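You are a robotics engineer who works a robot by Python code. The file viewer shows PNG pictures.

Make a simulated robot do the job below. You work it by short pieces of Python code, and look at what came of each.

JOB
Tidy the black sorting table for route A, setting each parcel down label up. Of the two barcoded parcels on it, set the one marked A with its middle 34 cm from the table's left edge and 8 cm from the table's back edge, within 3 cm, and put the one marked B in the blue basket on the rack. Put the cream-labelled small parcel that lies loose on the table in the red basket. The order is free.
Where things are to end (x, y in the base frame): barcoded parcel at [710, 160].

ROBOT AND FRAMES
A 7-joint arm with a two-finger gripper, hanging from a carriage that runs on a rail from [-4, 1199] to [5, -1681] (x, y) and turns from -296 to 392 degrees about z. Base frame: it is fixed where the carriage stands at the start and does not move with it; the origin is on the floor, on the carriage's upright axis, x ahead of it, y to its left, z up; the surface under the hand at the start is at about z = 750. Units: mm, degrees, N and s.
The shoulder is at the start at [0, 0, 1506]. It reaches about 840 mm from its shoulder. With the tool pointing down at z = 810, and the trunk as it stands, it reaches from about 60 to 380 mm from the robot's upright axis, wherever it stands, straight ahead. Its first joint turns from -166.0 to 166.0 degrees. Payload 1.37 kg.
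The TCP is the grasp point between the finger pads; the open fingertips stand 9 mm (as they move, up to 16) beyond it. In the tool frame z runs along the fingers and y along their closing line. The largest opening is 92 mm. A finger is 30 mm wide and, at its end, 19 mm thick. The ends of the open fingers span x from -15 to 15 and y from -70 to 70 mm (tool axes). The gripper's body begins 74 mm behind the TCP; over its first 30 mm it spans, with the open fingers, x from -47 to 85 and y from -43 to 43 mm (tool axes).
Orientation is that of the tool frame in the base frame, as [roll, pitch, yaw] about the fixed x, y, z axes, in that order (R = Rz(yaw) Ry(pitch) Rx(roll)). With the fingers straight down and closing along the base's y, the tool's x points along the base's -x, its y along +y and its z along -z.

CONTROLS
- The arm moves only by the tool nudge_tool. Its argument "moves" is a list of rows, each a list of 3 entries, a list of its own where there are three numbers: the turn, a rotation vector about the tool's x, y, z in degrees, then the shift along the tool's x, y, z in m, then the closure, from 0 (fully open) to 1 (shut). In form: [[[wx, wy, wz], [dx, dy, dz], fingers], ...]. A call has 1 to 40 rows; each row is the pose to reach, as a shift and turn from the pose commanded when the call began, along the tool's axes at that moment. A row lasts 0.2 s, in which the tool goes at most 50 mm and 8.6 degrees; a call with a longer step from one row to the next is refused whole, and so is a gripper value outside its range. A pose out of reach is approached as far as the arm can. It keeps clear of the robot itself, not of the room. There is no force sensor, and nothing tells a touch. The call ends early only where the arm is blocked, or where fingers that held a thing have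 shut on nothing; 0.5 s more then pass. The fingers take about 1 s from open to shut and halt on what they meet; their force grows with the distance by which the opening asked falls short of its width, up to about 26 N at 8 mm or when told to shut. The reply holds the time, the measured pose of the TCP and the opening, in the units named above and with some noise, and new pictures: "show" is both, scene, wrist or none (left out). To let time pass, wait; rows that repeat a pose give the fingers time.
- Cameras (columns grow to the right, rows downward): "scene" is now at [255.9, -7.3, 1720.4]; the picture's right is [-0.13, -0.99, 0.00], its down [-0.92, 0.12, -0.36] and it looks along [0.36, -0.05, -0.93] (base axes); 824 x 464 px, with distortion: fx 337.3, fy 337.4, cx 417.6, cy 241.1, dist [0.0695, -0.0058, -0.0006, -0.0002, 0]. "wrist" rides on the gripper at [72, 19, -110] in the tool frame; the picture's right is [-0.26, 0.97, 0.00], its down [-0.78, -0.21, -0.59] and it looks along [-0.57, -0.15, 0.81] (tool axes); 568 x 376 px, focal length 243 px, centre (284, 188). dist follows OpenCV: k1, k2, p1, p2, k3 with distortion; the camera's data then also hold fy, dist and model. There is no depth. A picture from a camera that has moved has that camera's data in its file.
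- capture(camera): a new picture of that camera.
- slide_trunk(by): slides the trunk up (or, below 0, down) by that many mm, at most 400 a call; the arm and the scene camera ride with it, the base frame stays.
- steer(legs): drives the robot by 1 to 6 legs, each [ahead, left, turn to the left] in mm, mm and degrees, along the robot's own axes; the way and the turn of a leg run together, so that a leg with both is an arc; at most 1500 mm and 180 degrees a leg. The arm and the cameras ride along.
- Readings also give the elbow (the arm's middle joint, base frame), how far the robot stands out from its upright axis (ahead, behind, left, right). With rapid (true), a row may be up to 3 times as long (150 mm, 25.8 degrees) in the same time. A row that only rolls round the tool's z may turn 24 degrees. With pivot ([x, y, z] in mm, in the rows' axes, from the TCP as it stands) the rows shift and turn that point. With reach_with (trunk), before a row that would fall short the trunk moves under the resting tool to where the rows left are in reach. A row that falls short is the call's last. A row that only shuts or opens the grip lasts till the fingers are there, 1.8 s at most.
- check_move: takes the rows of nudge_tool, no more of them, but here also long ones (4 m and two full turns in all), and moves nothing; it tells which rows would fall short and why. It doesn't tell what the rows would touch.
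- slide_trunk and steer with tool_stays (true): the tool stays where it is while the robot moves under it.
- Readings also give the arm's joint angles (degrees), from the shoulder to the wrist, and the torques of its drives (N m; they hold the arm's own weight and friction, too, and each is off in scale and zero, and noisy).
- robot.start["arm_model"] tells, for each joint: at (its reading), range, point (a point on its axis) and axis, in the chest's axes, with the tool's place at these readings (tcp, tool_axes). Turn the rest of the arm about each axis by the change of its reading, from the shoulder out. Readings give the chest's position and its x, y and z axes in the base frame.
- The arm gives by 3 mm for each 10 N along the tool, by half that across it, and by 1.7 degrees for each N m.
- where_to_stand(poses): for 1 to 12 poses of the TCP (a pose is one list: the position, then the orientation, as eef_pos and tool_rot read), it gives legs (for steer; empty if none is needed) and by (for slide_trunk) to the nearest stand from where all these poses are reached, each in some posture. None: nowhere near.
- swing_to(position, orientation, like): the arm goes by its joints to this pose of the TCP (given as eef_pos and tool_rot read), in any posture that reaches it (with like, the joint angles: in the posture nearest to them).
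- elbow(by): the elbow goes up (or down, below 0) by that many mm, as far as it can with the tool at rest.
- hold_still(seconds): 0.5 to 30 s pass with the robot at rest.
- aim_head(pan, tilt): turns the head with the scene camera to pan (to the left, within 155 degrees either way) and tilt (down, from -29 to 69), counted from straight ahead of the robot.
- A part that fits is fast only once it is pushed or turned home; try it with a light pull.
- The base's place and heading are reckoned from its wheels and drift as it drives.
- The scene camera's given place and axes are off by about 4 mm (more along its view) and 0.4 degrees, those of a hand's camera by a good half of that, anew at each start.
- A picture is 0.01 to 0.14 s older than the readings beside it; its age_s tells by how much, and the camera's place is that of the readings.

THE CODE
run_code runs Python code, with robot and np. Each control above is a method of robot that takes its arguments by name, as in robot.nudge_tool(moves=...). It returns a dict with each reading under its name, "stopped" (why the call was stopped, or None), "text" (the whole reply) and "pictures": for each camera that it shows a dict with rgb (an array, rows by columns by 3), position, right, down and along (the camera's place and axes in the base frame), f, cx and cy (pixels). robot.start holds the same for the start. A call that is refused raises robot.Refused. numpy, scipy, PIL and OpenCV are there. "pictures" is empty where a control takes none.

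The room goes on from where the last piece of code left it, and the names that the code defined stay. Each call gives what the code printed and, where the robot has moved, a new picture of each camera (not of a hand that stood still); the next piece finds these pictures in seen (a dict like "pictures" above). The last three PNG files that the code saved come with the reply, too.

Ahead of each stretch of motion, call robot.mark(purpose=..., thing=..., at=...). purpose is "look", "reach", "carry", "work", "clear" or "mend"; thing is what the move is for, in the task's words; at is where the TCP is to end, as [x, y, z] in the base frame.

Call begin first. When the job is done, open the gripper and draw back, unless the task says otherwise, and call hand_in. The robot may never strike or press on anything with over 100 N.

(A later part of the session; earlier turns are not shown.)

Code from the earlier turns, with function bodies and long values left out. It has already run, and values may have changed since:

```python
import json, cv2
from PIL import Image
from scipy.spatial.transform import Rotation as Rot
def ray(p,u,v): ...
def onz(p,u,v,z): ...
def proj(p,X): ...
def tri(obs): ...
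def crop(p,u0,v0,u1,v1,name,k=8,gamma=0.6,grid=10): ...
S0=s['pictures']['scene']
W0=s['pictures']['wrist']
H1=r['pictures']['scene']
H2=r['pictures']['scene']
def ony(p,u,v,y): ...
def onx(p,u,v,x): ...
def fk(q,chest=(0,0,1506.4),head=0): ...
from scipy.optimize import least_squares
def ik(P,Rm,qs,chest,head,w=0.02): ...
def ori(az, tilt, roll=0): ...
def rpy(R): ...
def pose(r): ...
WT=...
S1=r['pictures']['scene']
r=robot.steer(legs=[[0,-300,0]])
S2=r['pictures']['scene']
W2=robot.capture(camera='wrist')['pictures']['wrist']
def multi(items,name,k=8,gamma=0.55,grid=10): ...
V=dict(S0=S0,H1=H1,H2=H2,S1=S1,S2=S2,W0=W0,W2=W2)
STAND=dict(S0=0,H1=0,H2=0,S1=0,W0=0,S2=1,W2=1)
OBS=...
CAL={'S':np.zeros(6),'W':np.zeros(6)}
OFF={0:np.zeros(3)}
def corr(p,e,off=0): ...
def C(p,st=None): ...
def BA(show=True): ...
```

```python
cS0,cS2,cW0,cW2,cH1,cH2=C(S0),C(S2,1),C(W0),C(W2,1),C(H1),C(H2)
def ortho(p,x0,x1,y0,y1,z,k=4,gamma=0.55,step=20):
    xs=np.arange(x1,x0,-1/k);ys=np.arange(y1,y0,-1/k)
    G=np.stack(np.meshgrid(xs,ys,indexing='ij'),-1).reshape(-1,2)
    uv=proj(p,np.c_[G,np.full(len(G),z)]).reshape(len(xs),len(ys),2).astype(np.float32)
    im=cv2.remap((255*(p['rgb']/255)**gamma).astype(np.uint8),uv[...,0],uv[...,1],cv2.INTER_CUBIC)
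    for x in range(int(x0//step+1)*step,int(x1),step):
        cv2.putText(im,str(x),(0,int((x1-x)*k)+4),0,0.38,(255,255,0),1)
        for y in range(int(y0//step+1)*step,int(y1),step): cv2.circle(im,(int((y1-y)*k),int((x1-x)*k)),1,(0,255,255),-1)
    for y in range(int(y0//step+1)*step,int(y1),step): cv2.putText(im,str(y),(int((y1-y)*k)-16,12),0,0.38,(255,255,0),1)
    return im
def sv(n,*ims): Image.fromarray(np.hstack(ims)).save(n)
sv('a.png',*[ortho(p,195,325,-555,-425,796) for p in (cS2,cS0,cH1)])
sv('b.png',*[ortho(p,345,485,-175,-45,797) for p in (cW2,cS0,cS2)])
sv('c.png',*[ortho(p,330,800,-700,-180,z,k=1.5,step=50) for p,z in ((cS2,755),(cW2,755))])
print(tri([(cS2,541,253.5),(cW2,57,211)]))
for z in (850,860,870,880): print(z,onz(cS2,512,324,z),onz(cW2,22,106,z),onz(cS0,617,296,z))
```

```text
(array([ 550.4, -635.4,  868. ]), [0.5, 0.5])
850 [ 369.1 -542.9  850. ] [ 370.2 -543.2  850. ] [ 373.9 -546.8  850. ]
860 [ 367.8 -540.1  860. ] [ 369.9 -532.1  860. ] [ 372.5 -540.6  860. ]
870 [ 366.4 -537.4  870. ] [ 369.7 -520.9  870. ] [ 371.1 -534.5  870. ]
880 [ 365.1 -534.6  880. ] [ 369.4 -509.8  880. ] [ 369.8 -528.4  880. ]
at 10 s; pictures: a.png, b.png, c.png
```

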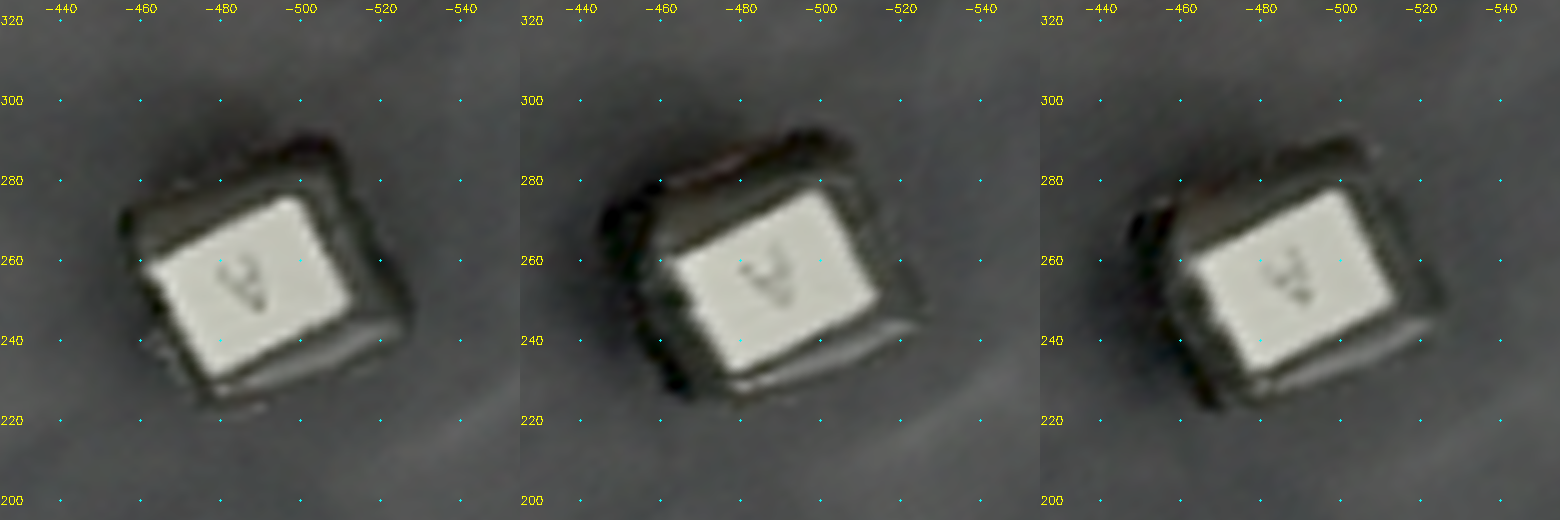

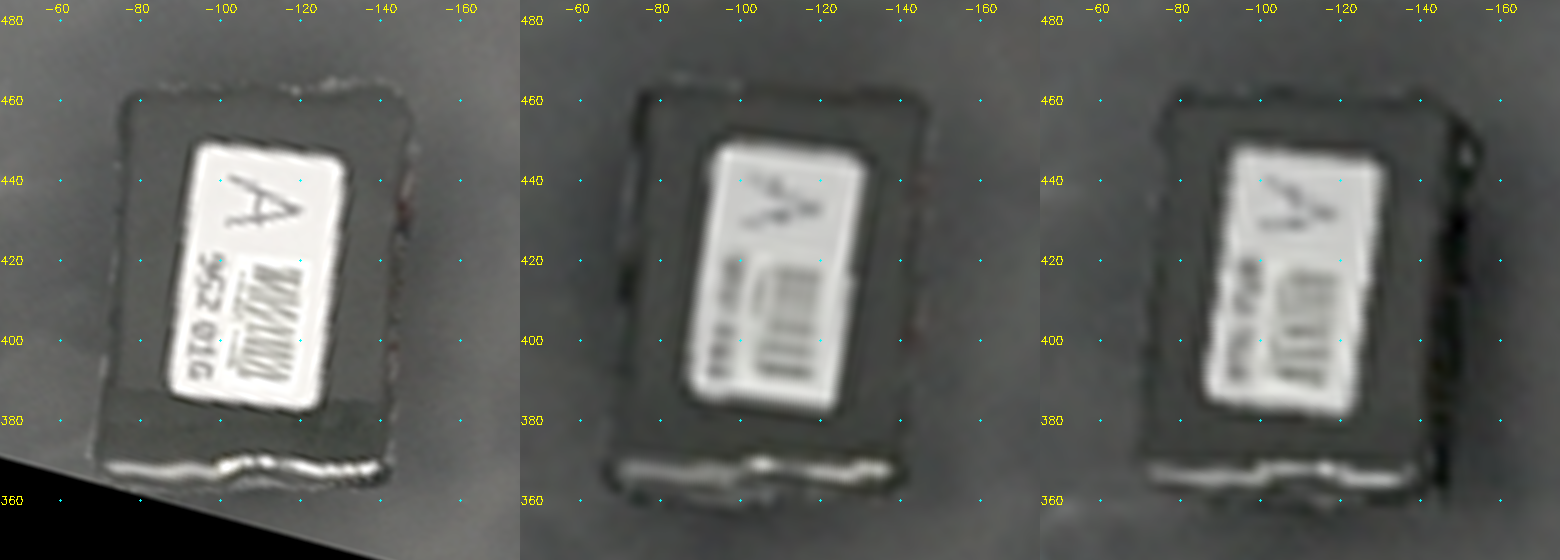

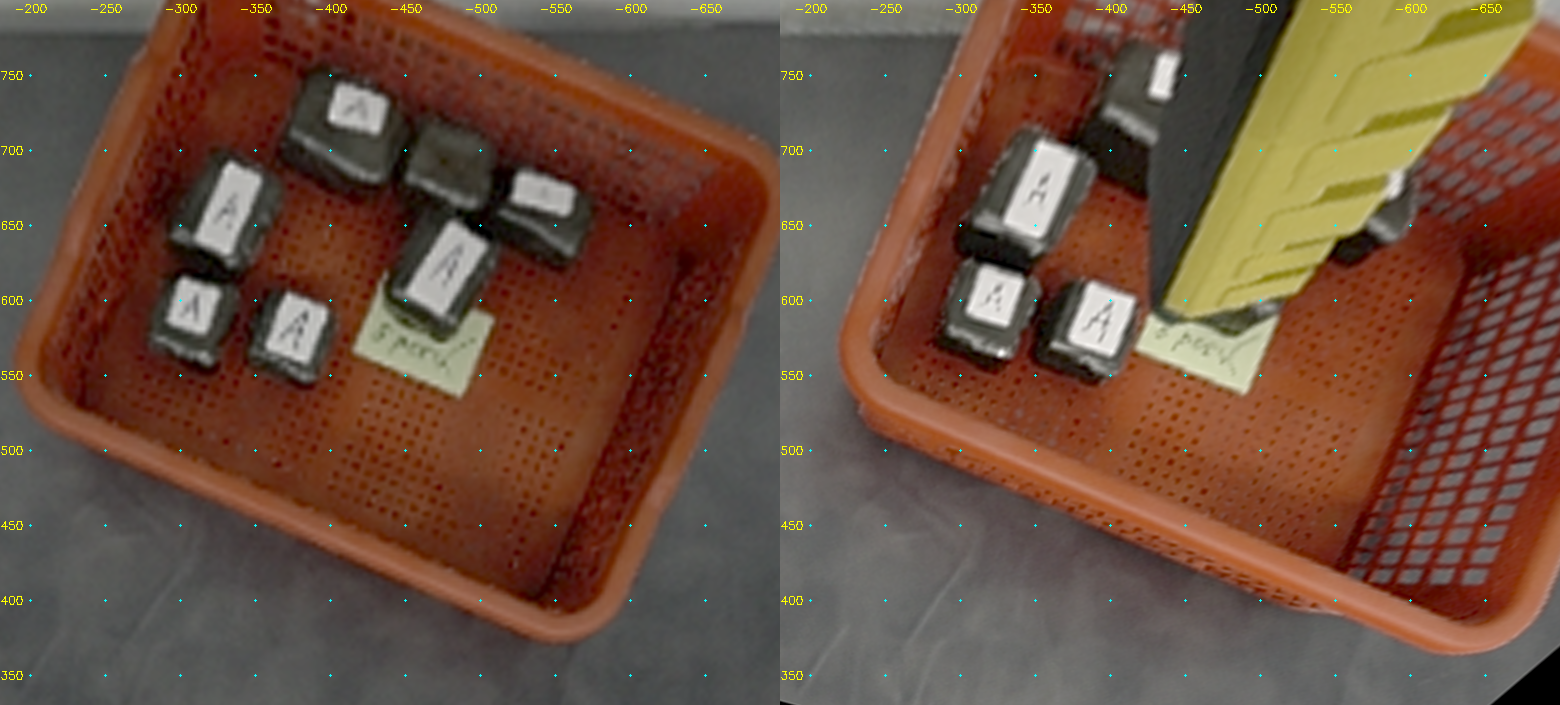

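```python
last=r
def feas(P,R,ch,head=0,seeds=None):
    best=None
    d=np.array(P)-223*R[:,2]-np.array(ch);j1=-(np.degrees(np.arctan2(d[1],d[0]))-head+8);j1=(j1+180)%360-180
    for sd in (seeds or [[j1,30,20,70,0,-100,0],[j1,-10,70,40,0,-100,0]]):
        q,ep,er=ik(np.array(P,float),R,sd,ch,head,w=0.005)
        if best is None or ep+4*er<best[1]+4*best[2]-0.05: best=(q,ep,er)
    return best
for h in (1330,1290,1250,1220):
    print('h',h)
    for P,R in [((257,-490,880),ori(23.5,0)),((257,-490,780),ori(23.5,0)),((350,-490,915),ori(5,0)),((499,-488,900),ori(-23.5,0)),((499,-488,785),ori(-23.5,0)),((413,-108,783),ori(-3,30))]:
        q,ep,er=feas(P,R,(1,-300,h));print(P,q,round(ep,1),round(er,1))
from scipy.interpolate import CubicSpline,PchipInterpolator
from scipy.spatial.transform import Slerp
CMD=[np.array(last['eef_pos'],float),pose(last)[1],0.0]
def path(wps,step=40,astep=7,start=None,ease=True):
    # wps: list of (P,R,g); smooth path from the commanded pose; returns list of (P,R,g)
    st=start or CMD
    Ps=np.array([st[0]]+[w[0] for w in wps],float);Rs=Rot.from_matrix([st[1]]+[w[1] for w in wps]);gs=[st[2]]+[w[2] for w in wps]
    d=np.maximum(np.maximum(np.linalg.norm(np.diff(Ps,axis=0),axis=1)/step,np.degrees((Rs[:-1].inv()*Rs[1:]).magnitude())/astep),0.05)
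    T=np.r_[0,np.cumsum(d)];sp=PchipInterpolator(T,Ps);sl=Slerp(T,Rs)
    n=max(1,int(np.ceil(T[-1]+(1.2 if ease else 0))))
    while True:
        w=np.ones(n)
        if ease and n>2: w[0]=.6;w[-1]=.4;w[-2]=.8
        ts=np.minimum(np.cumsum(w)/w.sum()*T[-1],T[-1])
        pp=sp(np.r_[0,ts])
        if np.linalg.norm(np.diff(pp,axis=0),axis=1).max()<min(49,step*1.25): break
        n+=1
    return [(sp(t),sl(t).as_matrix(),float(np.interp(t,T,gs))) for t in ts]
def rows(pl,start=None):
    P,R,_=start or CMD
    return [[np.degrees(Rot.from_matrix(R.T@r_).as_rotvec()).round(3).tolist(),(R.T@(np.array(p)-P)/1000).round(5).tolist(),round(g,3)] for p,r_,g in pl]
def brief(r):
    print({k:r[k] for k in ('stopped','t','eef_pos','tool_rot','opening','joint angles','joint torques','chest position','robot x, y, heading','elbow')})
def run(pl,show=None,**kw):
    global last
    a=dict(moves=rows(pl),**kw)
    if show:a['show']=show
    last=robot.nudge_tool(**a);brief(last)
    P,R=pose(last)
    if last['stopped'] or np.linalg.norm(P-pl[-1][0])>6:
        print('!!',last['text']);CMD[:]=[P,R,pl[-1][2]]
    else: CMD[:]=[np.array(pl[-1][0],float),pl[-1][1],pl[-1][2]]
    return last
def sync(r):
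    global last
    last=r;P,R=pose(r);CMD[0]=P;CMD[1]=R;brief(r);return r
for z in (1113,1080):
    print(robot.check_move(moves=rows(path([((257,-490,z),ori(23.5,0),0)])))['text'])
```

```text
h 1330
(257, -490, 880) [  25.7  -11.1   20.2  102.4    0.  -111.5  -49.2] 0.0 0.0
(257, -490, 780) [ 25.7  -8.9  12.3  89.6   0.  -93.  -49.2] 0.0 0.0
(350, -490, 915) [  19.8    4.6   21.7   88.     0.  -114.3  -24.8] 0.0 0.0
(499, -488, 900) [ 14.2  39.    7.6  49.4   0.  -96.    9.3] 0.0 0.0
(499, -488, 785) [ 14.1  58.4 -12.7  19.5  -0.1 -64.    9.5] 6.0 1.2
(413, -108, 783) [-42.2   4.    4.4  74.  -23.6 -62.4  52.6] 0.0 0.0
h 1290
(257, -490, 880) [  25.7  -20.7   42.    93.7    0.  -115.   -49.2] 0.0 0.0
(257, -490, 780) [  25.7  -10.5   15.5   95.5    0.  -100.5  -49.2] 0.0 0.0
(350, -490, 915) [  19.8   -7.    50.6   71.4    0.  -115.   -24.8] 0.0 0.0
(499, -488, 900) [  14.2   38.    11.3   53.6    0.  -102.9    9.3] 0.0 0.0
(499, -488, 785) [ 14.2  47.7  -3.   34.1   0.  -78.8   9.3] 0.0 0.0
(413, -108, 783) [-42.3   1.5   7.9  81.  -22.2 -69.8  49.2] 0.0 0.0
h 1250
(257, -490, 880) [  25.7  -32.7   67.9   79.8    0.  -115.   -49.2] 0.0 0.0
(257, -490, 780) [  25.7  -11.1   18.6  100.3    0.  -107.8  -49.2] 0.0 0.0
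(350, -490, 915) [  19.8  -13.8   72.1   56.6    0.  -115.   -24.8] 0.0 0.0
(499, -488, 900) [  14.2   38.3   14.4   56.2    0.  -109.     9.3] 0.0 0.0
(499, -488, 785) [ 14.2  41.4   3.6  44.1   0.  -89.1   9.3] 0.0 0.0
(413, -108, 783) [-42.3   0.2  11.1  86.8 -21.4 -76.9  46.3] 0.0 0.0
h 1220
(257, -490, 880) [  25.7  -39.5   83.4   71.1    0.  -115.   -49.2] 0.0 0.0
(257, -490, 780) [  25.7  -11.    21.   103.4    0.  -113.4  -49.2] 0.0 0.0
(350, -490, 915) [  19.8  -16.4   85.2   46.2    0.  -115.   -24.8] 0.0 0.0
(499, -488, 900) [  14.2   39.3   16.4   57.5    0.  -113.2    9.3] 0.0 0.0
(499, -488, 785) [ 14.2  39.2   7.1  48.8   0.  -95.1   9.3] 0.0 0.0
(413, -108, 783) [-42.4  -0.2  13.4  90.4 -21.  -82.1  44.3] 0.0 0.0
every row is in reach
every row is in reach
at 10 s; pictures: scene, wrist
```

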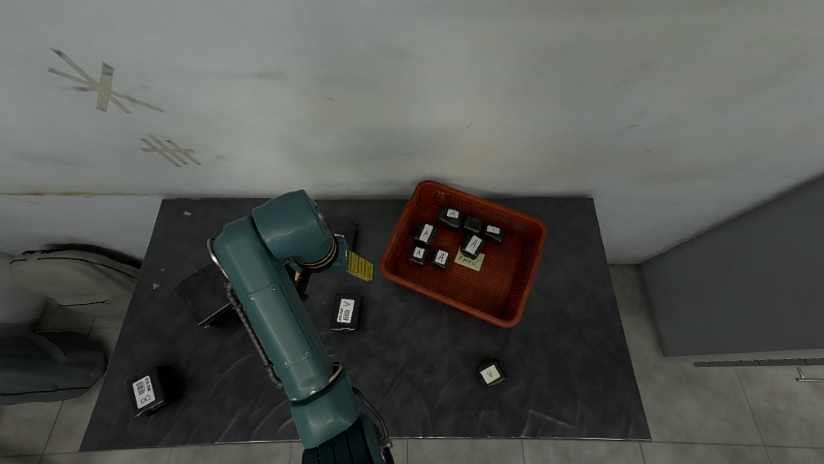

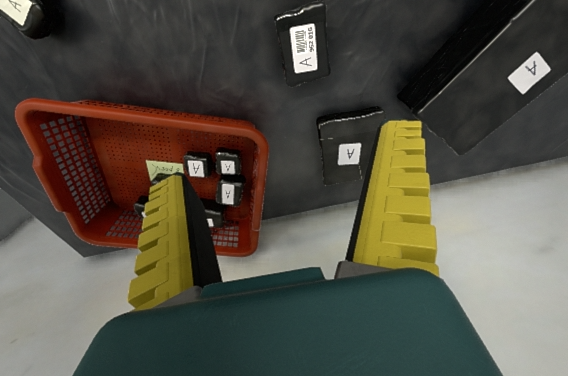

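```python
robot.mark(purpose="reach",thing="cream-labelled small parcel",at=[257,-490,778])
run(path([((257,-490,1066),ori(23.5,0),0)]))
sync(robot.slide_trunk(by=-216))
W3=robot.capture(camera='wrist')['pictures']['wrist'];S3=robot.capture(camera='scene')['pictures']['scene']
sv('a.png',ortho(C(W3),195,325,-555,-425,796),ortho(W3,195,325,-555,-425,796))
crop(W3,150,0,450,200,'b.png',k=5)
```

```text
{'stopped': None, 't': 13.2, 'eef_pos': [256.3, -489.8, 1066.5], 'tool_rot': [-180.0, -0.1, -156.5], 'opening': 91.7, 'joint angles': [25.5, -14.1, 26.7, 99.7, -0.1, -112.4, -49.1], 'joint torques': [-1.15, 6.13, 9.5, 5.02, -0.83, 0.27, -0.15], 'chest position': [1.6, -301.3, 1506.1], 'robot x, y, heading': [1.0, -300.5, 0.1], 'elbow': [27.3, -316.4, 1209.2]}
{'stopped': None, 't': 18.2, 'eef_pos': [257.1, -490.6, 850.1], 'tool_rot': [-180.0, -0.1, -156.5], 'opening': 91.7, 'joint angles': [25.5, -13.9, 26.0, 99.5, -0.1, -111.7, -49.0], 'joint torques': [-0.76, 6.87, 9.23, 4.46, -0.72, 0.28, -0.22], 'chest position': [0.9, -301.9, 1294.6], 'robot x, y, heading': [1.0, -300.5, 0.1], 'elbow': [27.9, -315.0, 999.2]}
at 18 s; pictures: scene, wrist, a.png, b.png
```

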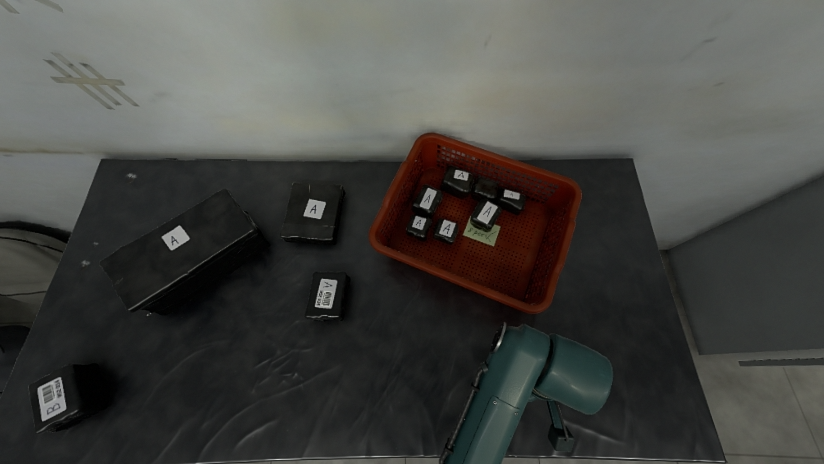

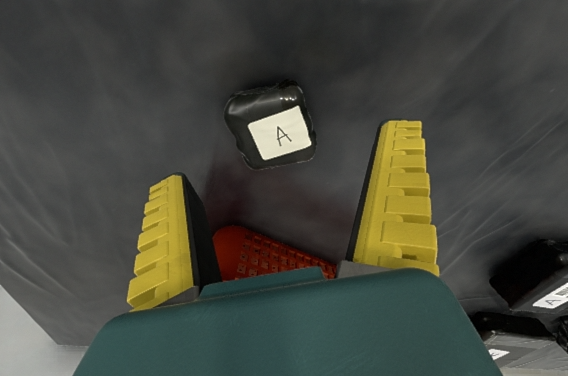

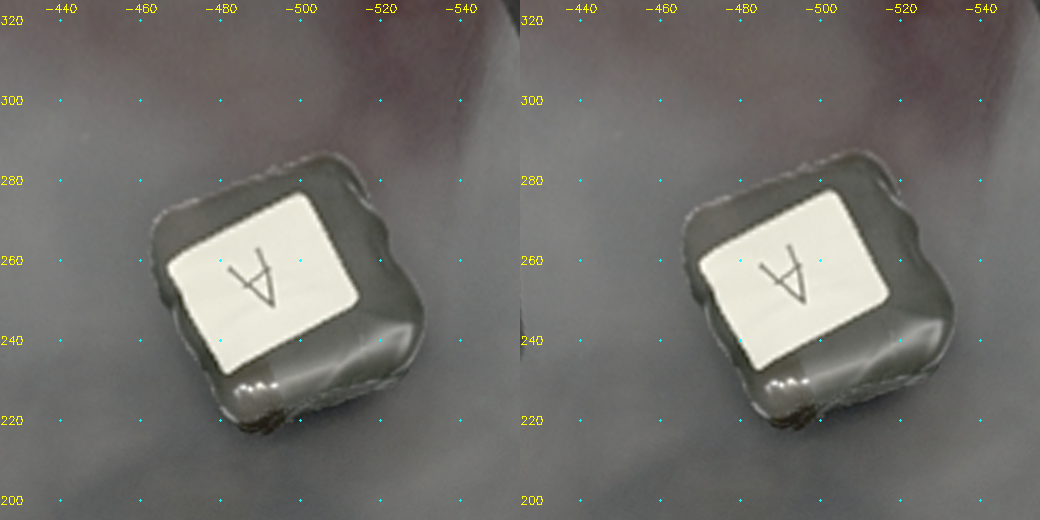

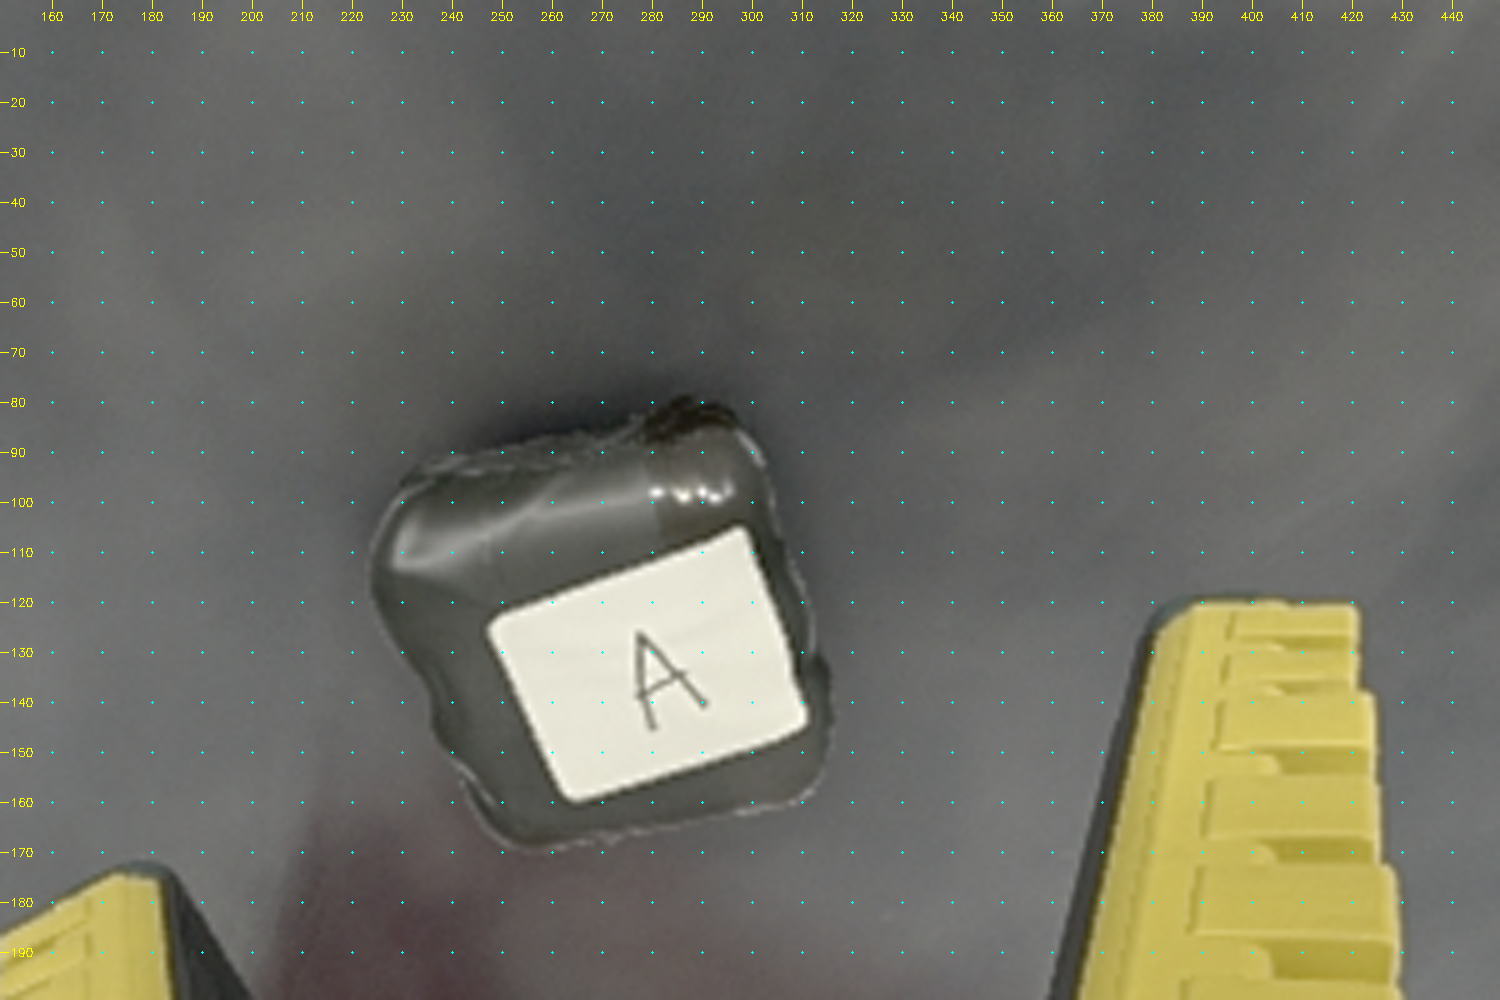

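```python
Rg=ori(22,0)
pl=path([((257,-496.5,812),Rg,0),((257,-496.5,777),Rg,0)],step=30)
pl.append((pl[-1][0],Rg,1.0))
r=run(pl,show='wrist');W4=r['pictures']['wrist']
crop(W4,100,60,460,320,'a.png',k=4,grid=20)
```

```text
{'stopped': None, 't': 20.5, 'eef_pos': [256.8, -496.0, 775.6], 'tool_rot': [-180.0, 0.3, -157.8], 'opening': 58.6, 'joint angles': [26.6, -12.2, 19.7, 90.9, 0.1, -98.0, -48.8], 'joint torques': [-0.79, 6.38, 9.26, 4.98, -0.79, 0.22, -0.22], 'chest position': [0.9, -301.9, 1294.6], 'robot x, y, heading': [1.0, -300.5, 0.1], 'elbow': [17.7, -313.0, 992.7]}
at 21 s; pictures: scene, wrist, a.png
```

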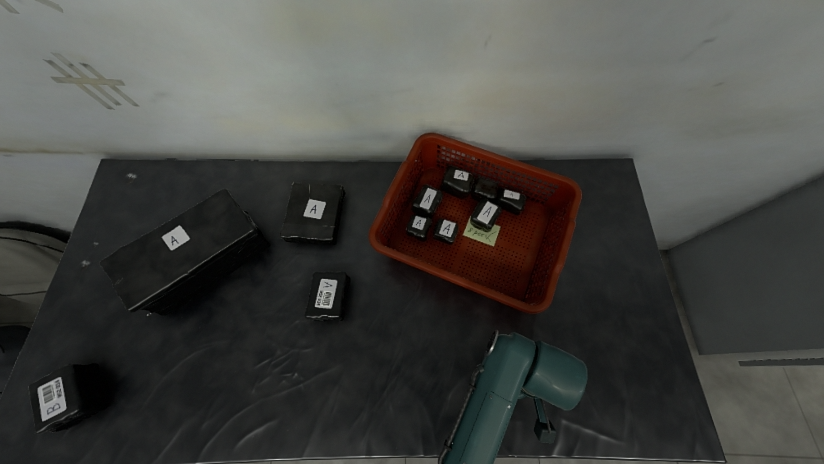

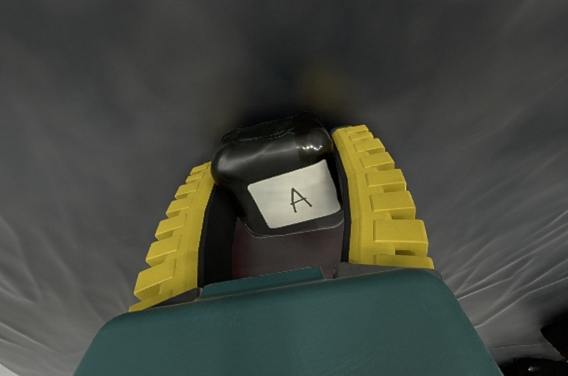

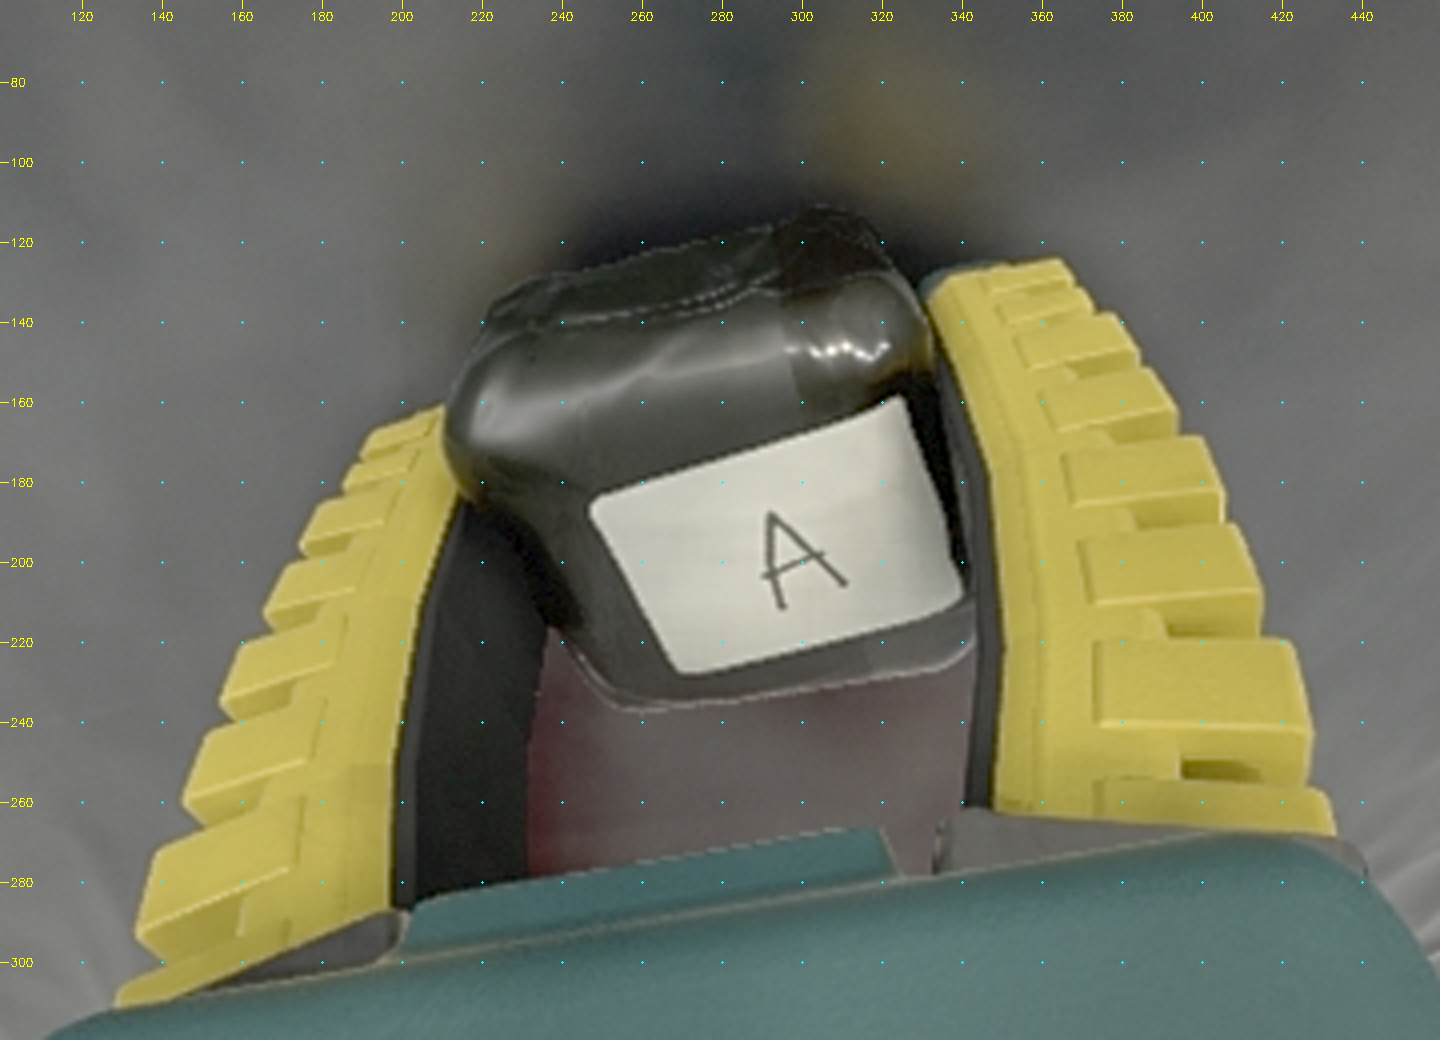

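```python
robot.mark(purpose="carry",thing="cream-labelled small parcel to the red basket",at=[500,-492,781])
Rp=ori(-23.5,0)
pl=path([((259,-496.5,830),Rg,1),((315,-495,912),ori(10,0),1),((420,-493,922),ori(-12,0),1),((490,-492,895),Rp,1),((500,-492,835),Rp,1)])
print(len(pl),robot.check_move(moves=rows(pl))['text'])
r=run(pl,show='both');W5=r['pictures']['wrist'];S5=r['pictures']['scene']
sv('a.png',ortho(W5,360,660,-650,-330,755,k=2),ortho(W5,360,660,-650,-330,856,k=2))
```

```text
12 every row is in reach
{'stopped': 'stopped in row 5: the held thing left the tool; the commanded pose is now the measured one', 't': 22.0, 'eef_pos': [329.7, -495.3, 913.2], 'tool_rot': [179.8, -0.3, -173.5], 'opening': 6.8, 'joint angles': [21.4, -8.7, 47.1, 77.7, 0.1, -116.4, -27.9], 'joint torques': [-0.49, 9.1, 11.92, 4.74, -0.71, 0.3, -0.24], 'chest position': [0.7, -301.9, 1294.6], 'robot x, y, heading': [1.0, -300.5, 0.1], 'elbow': [95.9, -339.0, 1039.0]}
!! t: 22.0
eef_pos: [329.7, -495.3, 913.2]
tool_rot: [179.8, -0.3, -173.5]
opening: 6.8
joint angles: [21.4, -8.7, 47.1, 77.7, 0.1, -116.4, -27.9]
joint torques: [-0.49, 9.1, 11.92, 4.74, -0.71, 0.3, -0.24]
elbow: [95.9, -339.0, 1039.0]
joints allow a turn about the tool's z of: [200.0, -140.0]
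trunk travel left (down, up): [-334.0, 326.0]
robot x, y, heading: [1.0, -300.5, 0.1]
stands out: [400.0, 104.0, 110.0, 237.0]
chest position: [0.7, -301.9, 1294.6]
chest axes: [[1.0, 0.0, -0.0002], [0.0, 1.0, 0.0], [0.0002, 0.0, 1.0]]
head pan, tilt: [-0.1, 68.9]
stopped in row 5: the held thing left the tool; the commanded pose is now the measured one
at 22 s; pictures: scene, wrist, a.png
```

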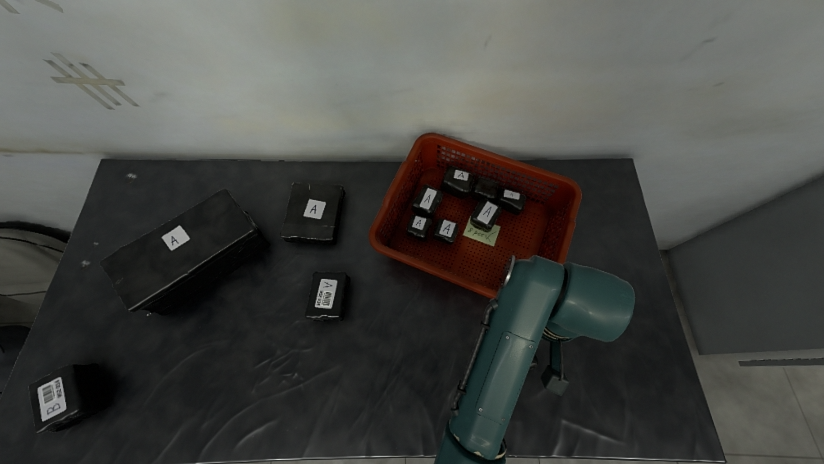

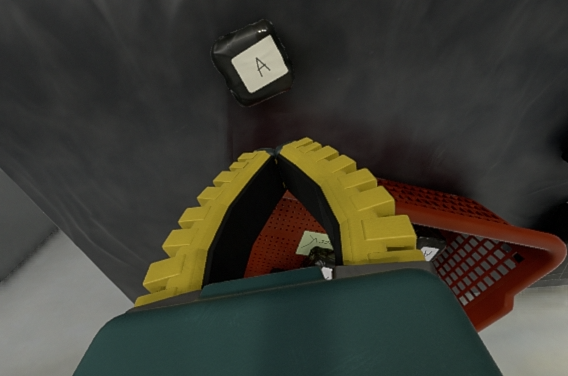

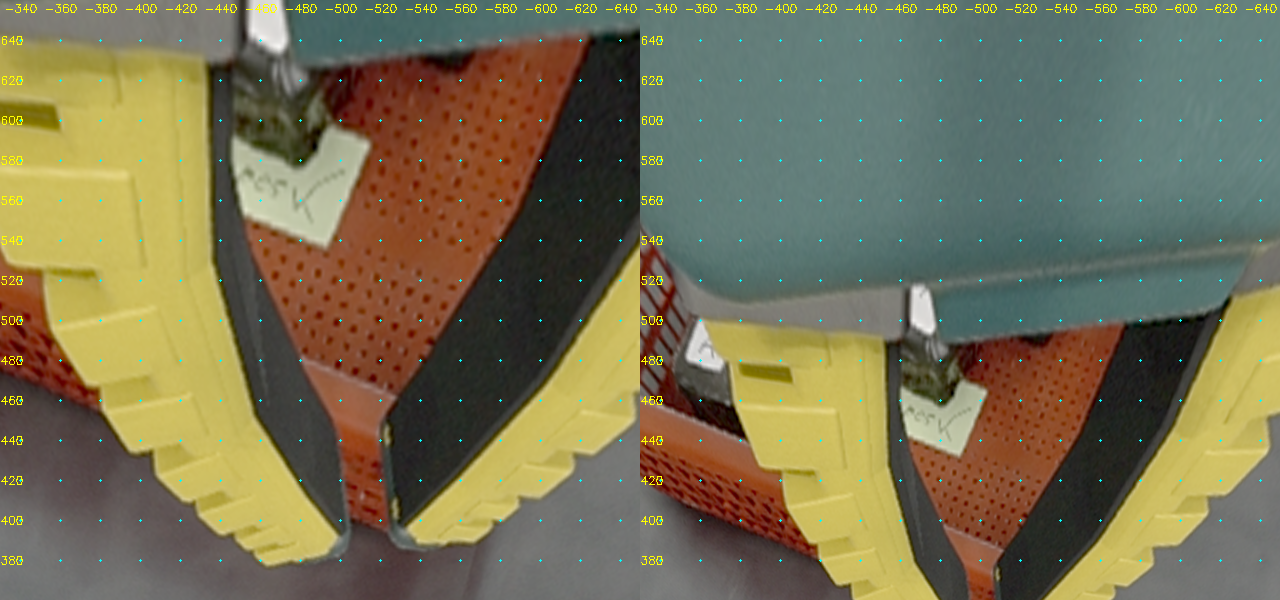

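```python
W6=seen['wrist']
sv('a.png',ortho(W6,200,380,-580,-420,797),ortho(W3,200,380,-580,-420,797))
for n,(u,v) in dict(Rtip=(331,133),Rk1=(345,178),Rk2=(347,218),Rbase=(345,261),Lk1=(202,210),Lk2=(198,252),Lbase=(197,286)).items(): print('grip',n,onx(WT,u,v,15))
for n,(u,v) in dict(Rtip=(279,153),Rk1=(318,185),Rk2=(337,224),Rbase=(342,264),Ltip=(272,155),Lk1=(222,208),Lk2=(208,250)).items(): print('shut',n,onx(WT,u,v,15))
for a,b in [((246.6,123.5),(246,184.5)),((298.3,104.3),(325,158)),((311.6,144.5),(341,210)),((263.8,160.5),(269.5,229))]: print(tri([(W3,*a),(W4,*b)]),onz(W3,*a,798),onz(W4,*b,798))
crop(W6,100,0,460,320,'b.png',k=4,grid=20)
```

```text
grip Rtip [15.  31.  12.6]
grip Rk1 [ 15.   29.8 -30.5]
grip Rk2 [ 15.   26.  -52.4]
grip Rbase [ 15.   22.1 -68.5]
grip Lk1 [ 15.  -31.7 -31.3]
grip Lk2 [ 15.  -26.1 -55.1]
grip Lbase [ 15.  -22.2 -68.7]
shut Rtip [15.   2.1  4.1]
shut Rk1 [ 15.   18.9 -31.3]
shut Rk2 [ 15.   22.5 -54.2]
shut Rbase [ 15.   21.2 -69.2]
shut Ltip [15.  -1.7  3.7]
shut Lk1 [ 15.  -22.1 -32.9]
shut Lk2 [ 15.  -22.4 -55.1]
(array([ 251.7, -516.2,  792.9]), [1.6, 1.6]) [ 249.7 -517.3  798. ] [ 247.8 -514.   798. ]
(array([ 230.4, -483.3,  799.3]), [1.4, 1.4]) [ 231.6 -484.3  798. ] [ 230.3 -481.9  798. ]
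(array([ 258.2, -468.6,  797.9]), [1.0, 1.0]) [ 258.7 -469.5  798. ] [ 257.5 -467.8  798. ]
(array([ 279.3, -501.9,  793.8]), [0.9, 0.9]) [ 277.  -502.7  798. ] [ 274.7 -501.1  798. ]
at 22 s; pictures: a.png, b.png
```

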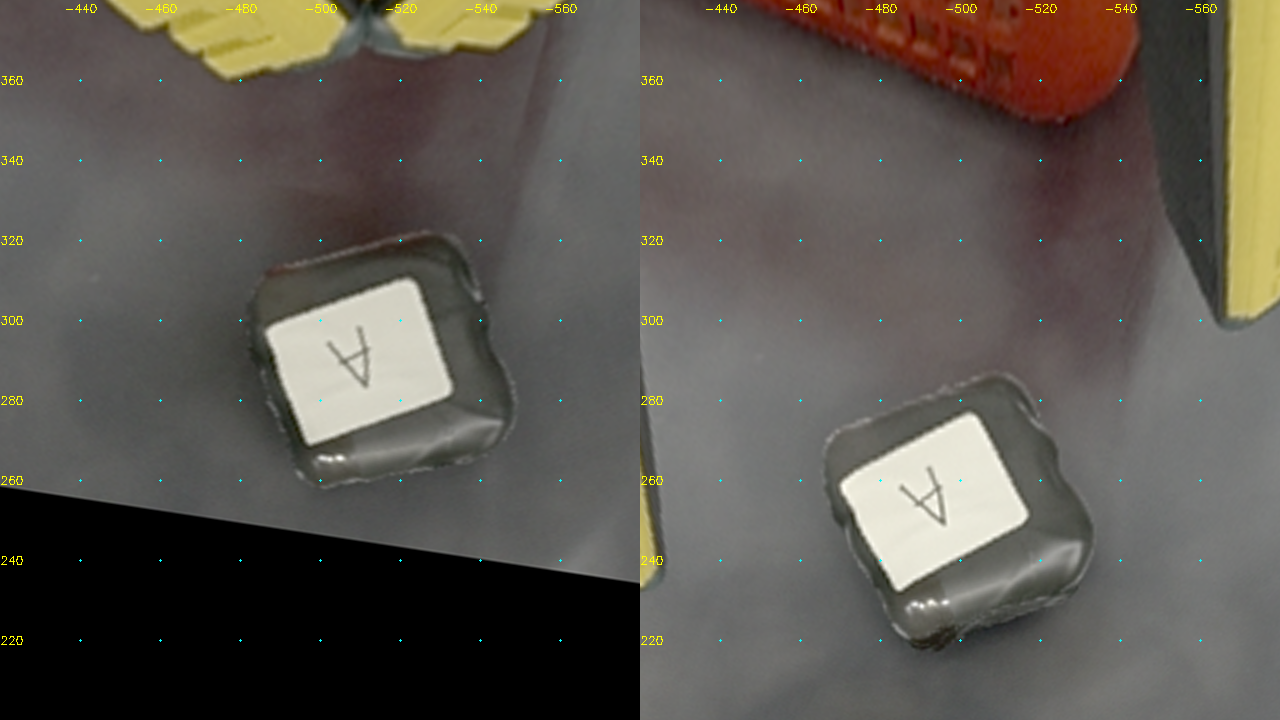

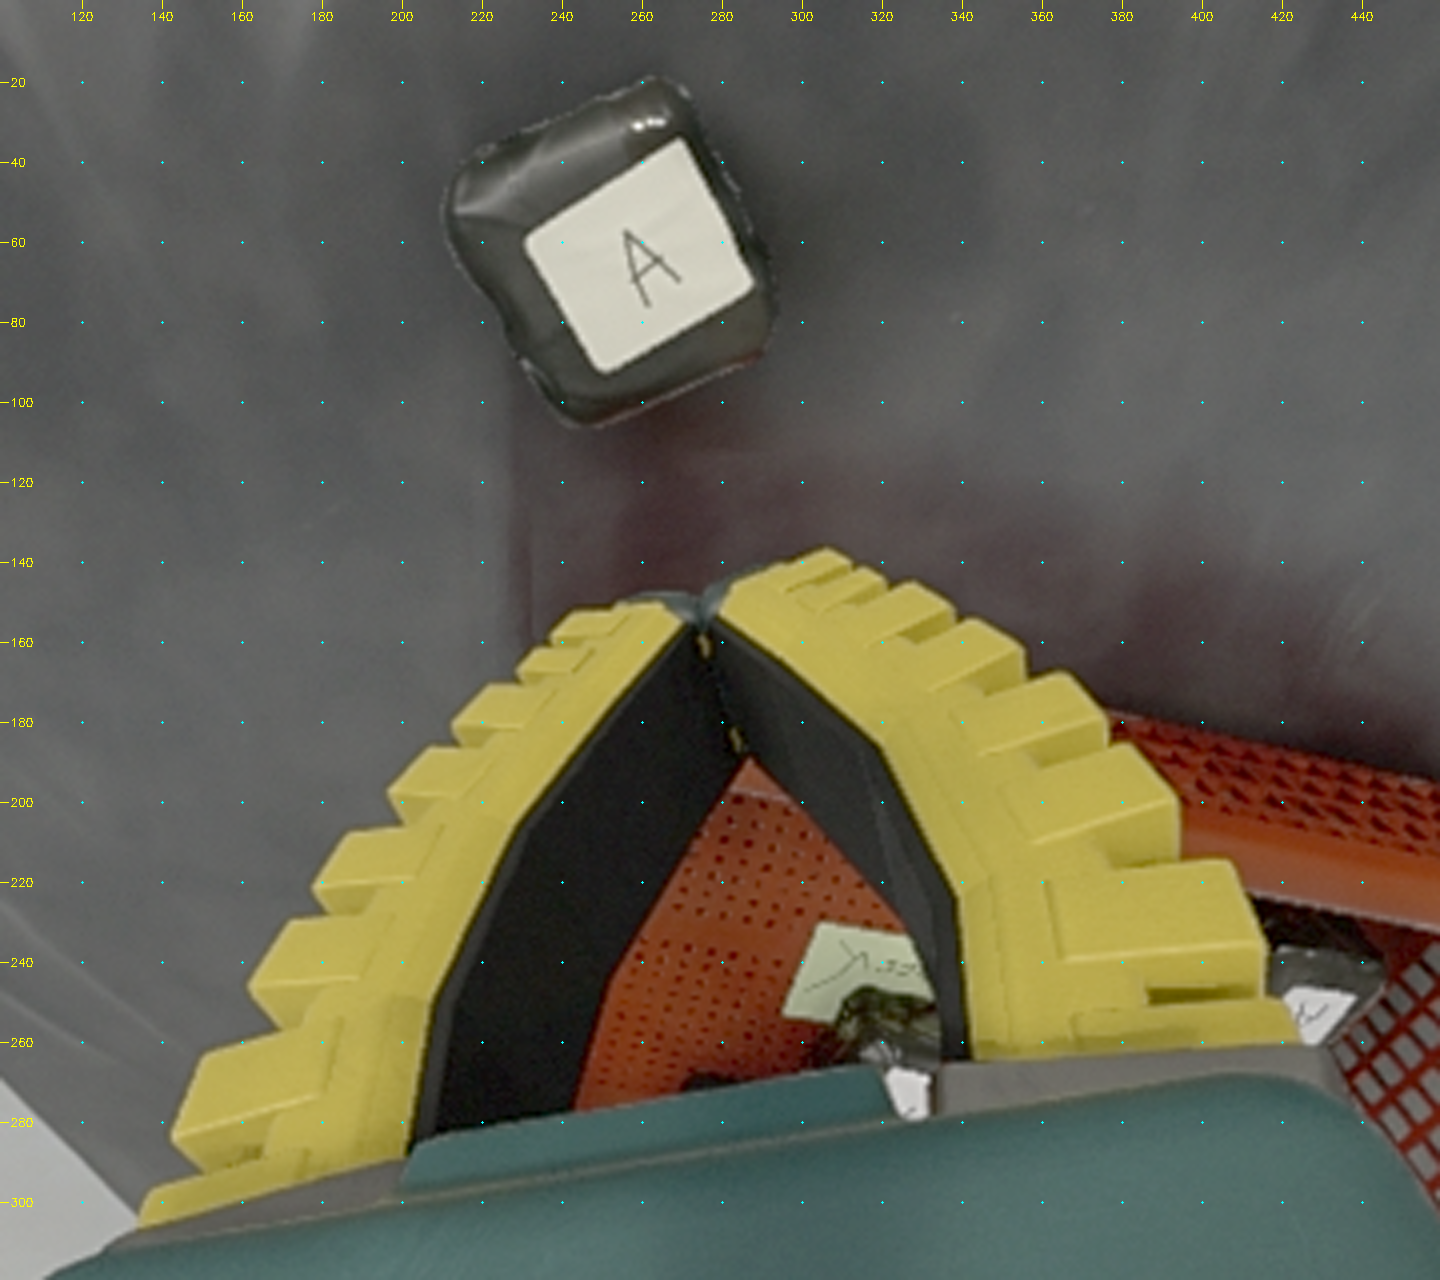

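```python
print([round(g,2) for _,_,g in pl])
robot.mark(purpose="mend",thing="cream-labelled small parcel (grip anew after it slipped)",at=[292.5,-516,769])
Rg=ori(13.5,0)
pl=path([((296,-514,860),Rg,0),((292.5,-516,825),Rg,0),((292.5,-516,769.5),Rg,0)],step=22)
pl=[(p,R,0.0) for p,R,g in pl]
r=run(pl,show='wrist');W7=r['pictures']['wrist']
sv('a.png',ortho(W7,230,360,-590,-440,798))
```

```text
[1.0, 1.0, 1.0, 1.0, 1.0, 1.0, 1.0, 1.0, 1.0, 1.0, 1.0, 1.0]
{'stopped': None, 't': 24.4, 'eef_pos': [292.7, -516.5, 770.8], 'tool_rot': [179.9, 0.1, -166.7], 'opening': 92.2, 'joint angles': [26.9, -11.1, 34.7, 69.5, 0.1, -93.0, -40.1], 'joint torques': [-0.97, 7.43, 10.72, 5.13, -0.82, 0.28, -0.2], 'chest position': [1.0, -302.0, 1294.7], 'robot x, y, heading': [1.0, -300.5, 0.1], 'elbow': [56.1, -331.5, 1012.8]}
at 24 s; pictures: scene, wrist, a.png
```

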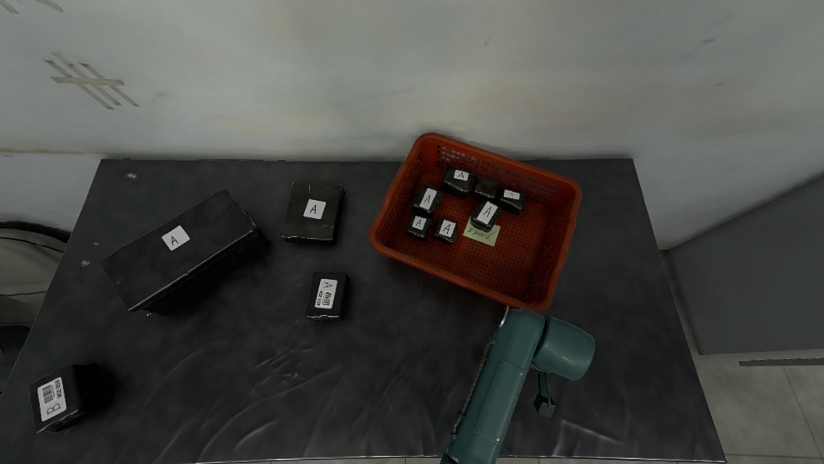

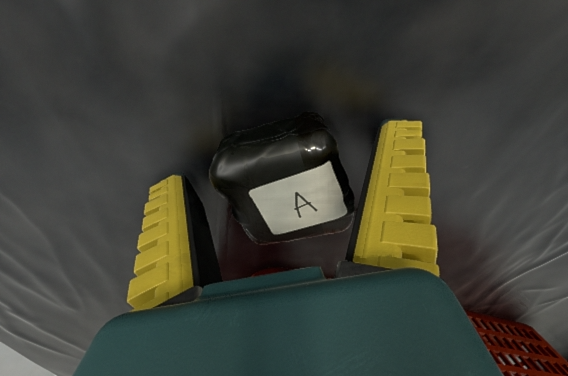

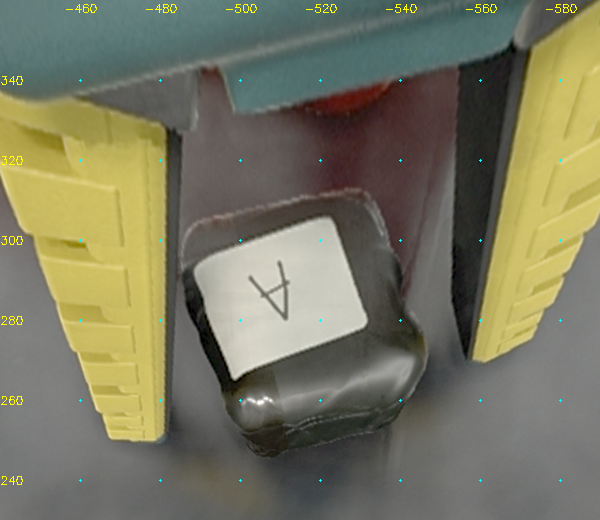

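```python
def label_corners(p,seed,thr=None,k=4):
    g=cv2.cvtColor(p['rgb'],cv2.COLOR_RGB2GRAY);g=cv2.resize(g,None,fx=k,fy=k,interpolation=cv2.INTER_CUBIC)
    b=cv2.resize(p['rgb'][...,2],None,fx=k,fy=k,interpolation=cv2.INTER_CUBIC)
    m=((g>(thr or 115))&(b>(thr or 115)-20)).astype(np.uint8)
    cs,_=cv2.findContours(m,cv2.RETR_EXTERNAL,cv2.CHAIN_APPROX_NONE)
    c=max(cs,key=lambda c:cv2.pointPolygonTest(c,(float(seed[0]*k),float(seed[1]*k)),True))
    h=cv2.convexHull(c)
    for e in np.linspace(0.01,0.1,30):
        a=cv2.approxPolyDP(h,e*cv2.arcLength(h,True),True)[:,0].astype(float)
        if len(a)==4:break
    c=c[:,0].astype(float);L=[]
    for i in range(4):
        A,B=a[i],a[(i+1)%4];d=(B-A);l=np.linalg.norm(d);d/=l;n=np.array([-d[1],d[0]])
        t=(c-A)@d/l;sel=(t>.15)&(t<.85)&(abs((c-A)@n)<max(6,0.08*l))
        vx,vy,x0,y0=cv2.fitLine(c[sel].astype(np.float32),cv2.DIST_HUBER,0,.01,.01).ravel()
        L.append(np.cross([x0,y0,1],[x0+vx,y0+vy,1]))
    out=[]
    for i in range(4):
        x=np.cross(L[i-1],L[i]);out.append((x[:2]/x[2]+.5)/k-.5)
    return np.array(out)
def match(pa,ca,pb,cb,z):
    A=np.array([onz(pa,*c,z) for c in ca]);B=np.array([onz(pb,*c,z) for c in cb])
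    A-=A.mean(0);B-=B.mean(0)
    return cb[[int(np.argmin(np.linalg.norm(B-a,axis=1))) for a in A]]
c6=label_corners(W6,(250,70));c7=match(W6,c6,W7,label_corners(W7,(285,205)),795)
for a,b in zip(c6,c7): print(a,b,tri([(W6,*a),(W7,*b)]),tri([(C(W6),*a),(C(W7),*b)]))
u3=proj(W3,(291,-449,797))[0];u6=proj(W6,(310.3,-444,797))[0]
print(u3,u6,tri([(W3,*u3),(W6,*u6)]))
sv('a.png',ortho(W3,230,400,-520,-380,750,gamma=1),ortho(W6,230,400,-520,-380,750,gamma=1))
```

```text
[269.8  34. ] [330.4 162.4] (array([ 269. , -497. ,  793.3]), [0.1, 0.1]) (array([ 268.5, -493.9,  793.7]), [0.0, 0.0])
[288.4  71.3] [348.  215.1] (array([ 298.7, -486. ,  793.3]), [0.0, 0.0]) (array([ 298.4, -483. ,  794. ]), [0.1, 0.1])
[249.8  93.4] [273.5 235.2] (array([ 311.8, -523.4,  793.1]), [0.4, 0.4]) (array([ 311.4, -520.5,  793.8]), [0.2, 0.2])
[230.   59.3] [247.3 190.4] (array([ 281.9, -533.4,  793.8]), [0.5, 0.5]) (array([ 281.4, -530.6,  794.4]), [0.3, 0.3])
[327.8 183.1] [337.8  78.5] (array([ 320.7, -435.4,  752. ]), [0.7, 0.7])
at 24 s; pictures: a.png
```

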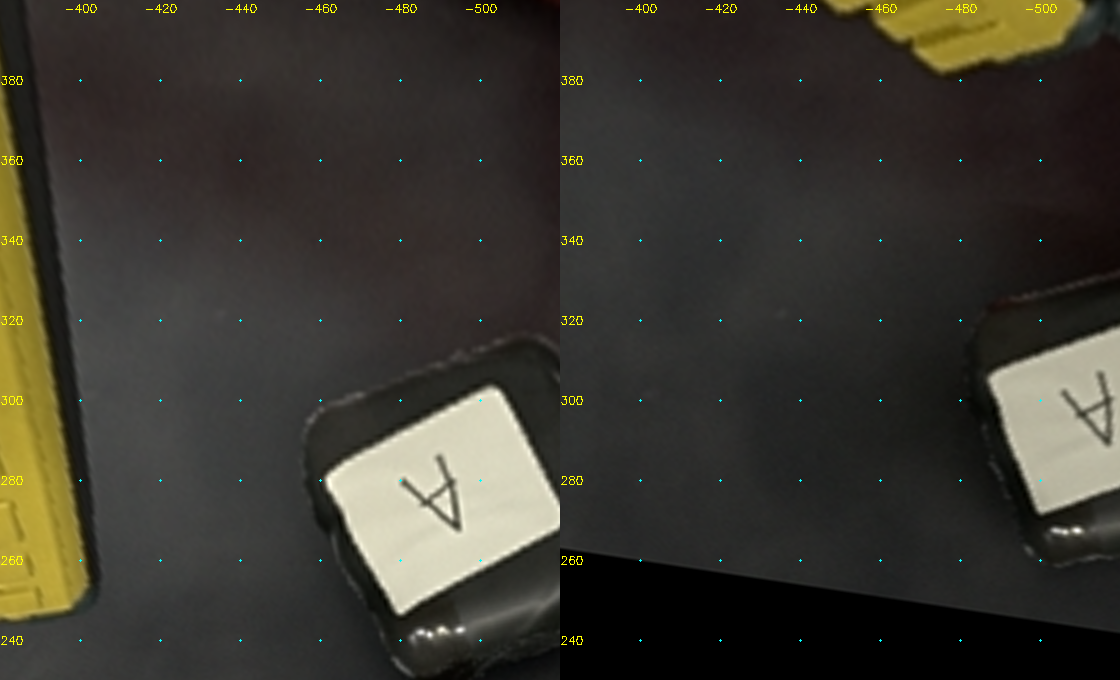

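```python
P=CMD[0].copy()
r=run([(P,Rg,1.0)]*3,show='wrist');W8=r['pictures']['wrist']
robot.mark(purpose="carry",thing="cream-labelled small parcel to the red basket",at=[500,-492,775])
r=run(path([(P+[0,0,30],Rg,1)],step=10),show='wrist');W9=r['pictures']['wrist']
print(label_corners(W8,(285,205)),label_corners(W9,(285,205)))
sv('a.png',W8['rgb'],W9['rgb'])
```

```text
{'stopped': None, 't': 25.5, 'eef_pos': [292.3, -516.3, 770.3], 'tool_rot': [180.0, 0.2, -166.7], 'opening': 58.6, 'joint angles': [26.9, -11.2, 34.7, 69.6, 0.1, -92.9, -40.1], 'joint torques': [-0.68, 8.03, 10.74, 4.92, -0.79, 0.19, -0.21], 'chest position': [0.9, -301.9, 1294.7], 'robot x, y, heading': [1.0, -300.5, 0.1], 'elbow': [56.1, -331.5, 1012.8]}
{'stopped': None, 't': 26.8, 'eef_pos': [294.4, -515.0, 801.1], 'tool_rot': [180.0, 0.2, -166.7], 'opening': 58.6, 'joint angles': [26.8, -12.7, 38.0, 73.1, 0.1, -98.1, -40.0], 'joint torques': [-0.62, 8.43, 10.8, 4.87, -0.82, 0.15, -0.21], 'chest position': [0.9, -301.9, 1294.6], 'robot x, y, heading': [1.0, -300.5, 0.1], 'elbow': [59.2, -329.3, 1016.6]}
[[328.2 166.5]
 [334.8 220.9]
 [269.  236.7]
 [243.9 192.1]] [[326.6 167. ]
 [336.3 220.6]
 [269.  236.7]
 [244.  192.1]]
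at 27 s; pictures: scene, wrist, a.png
```

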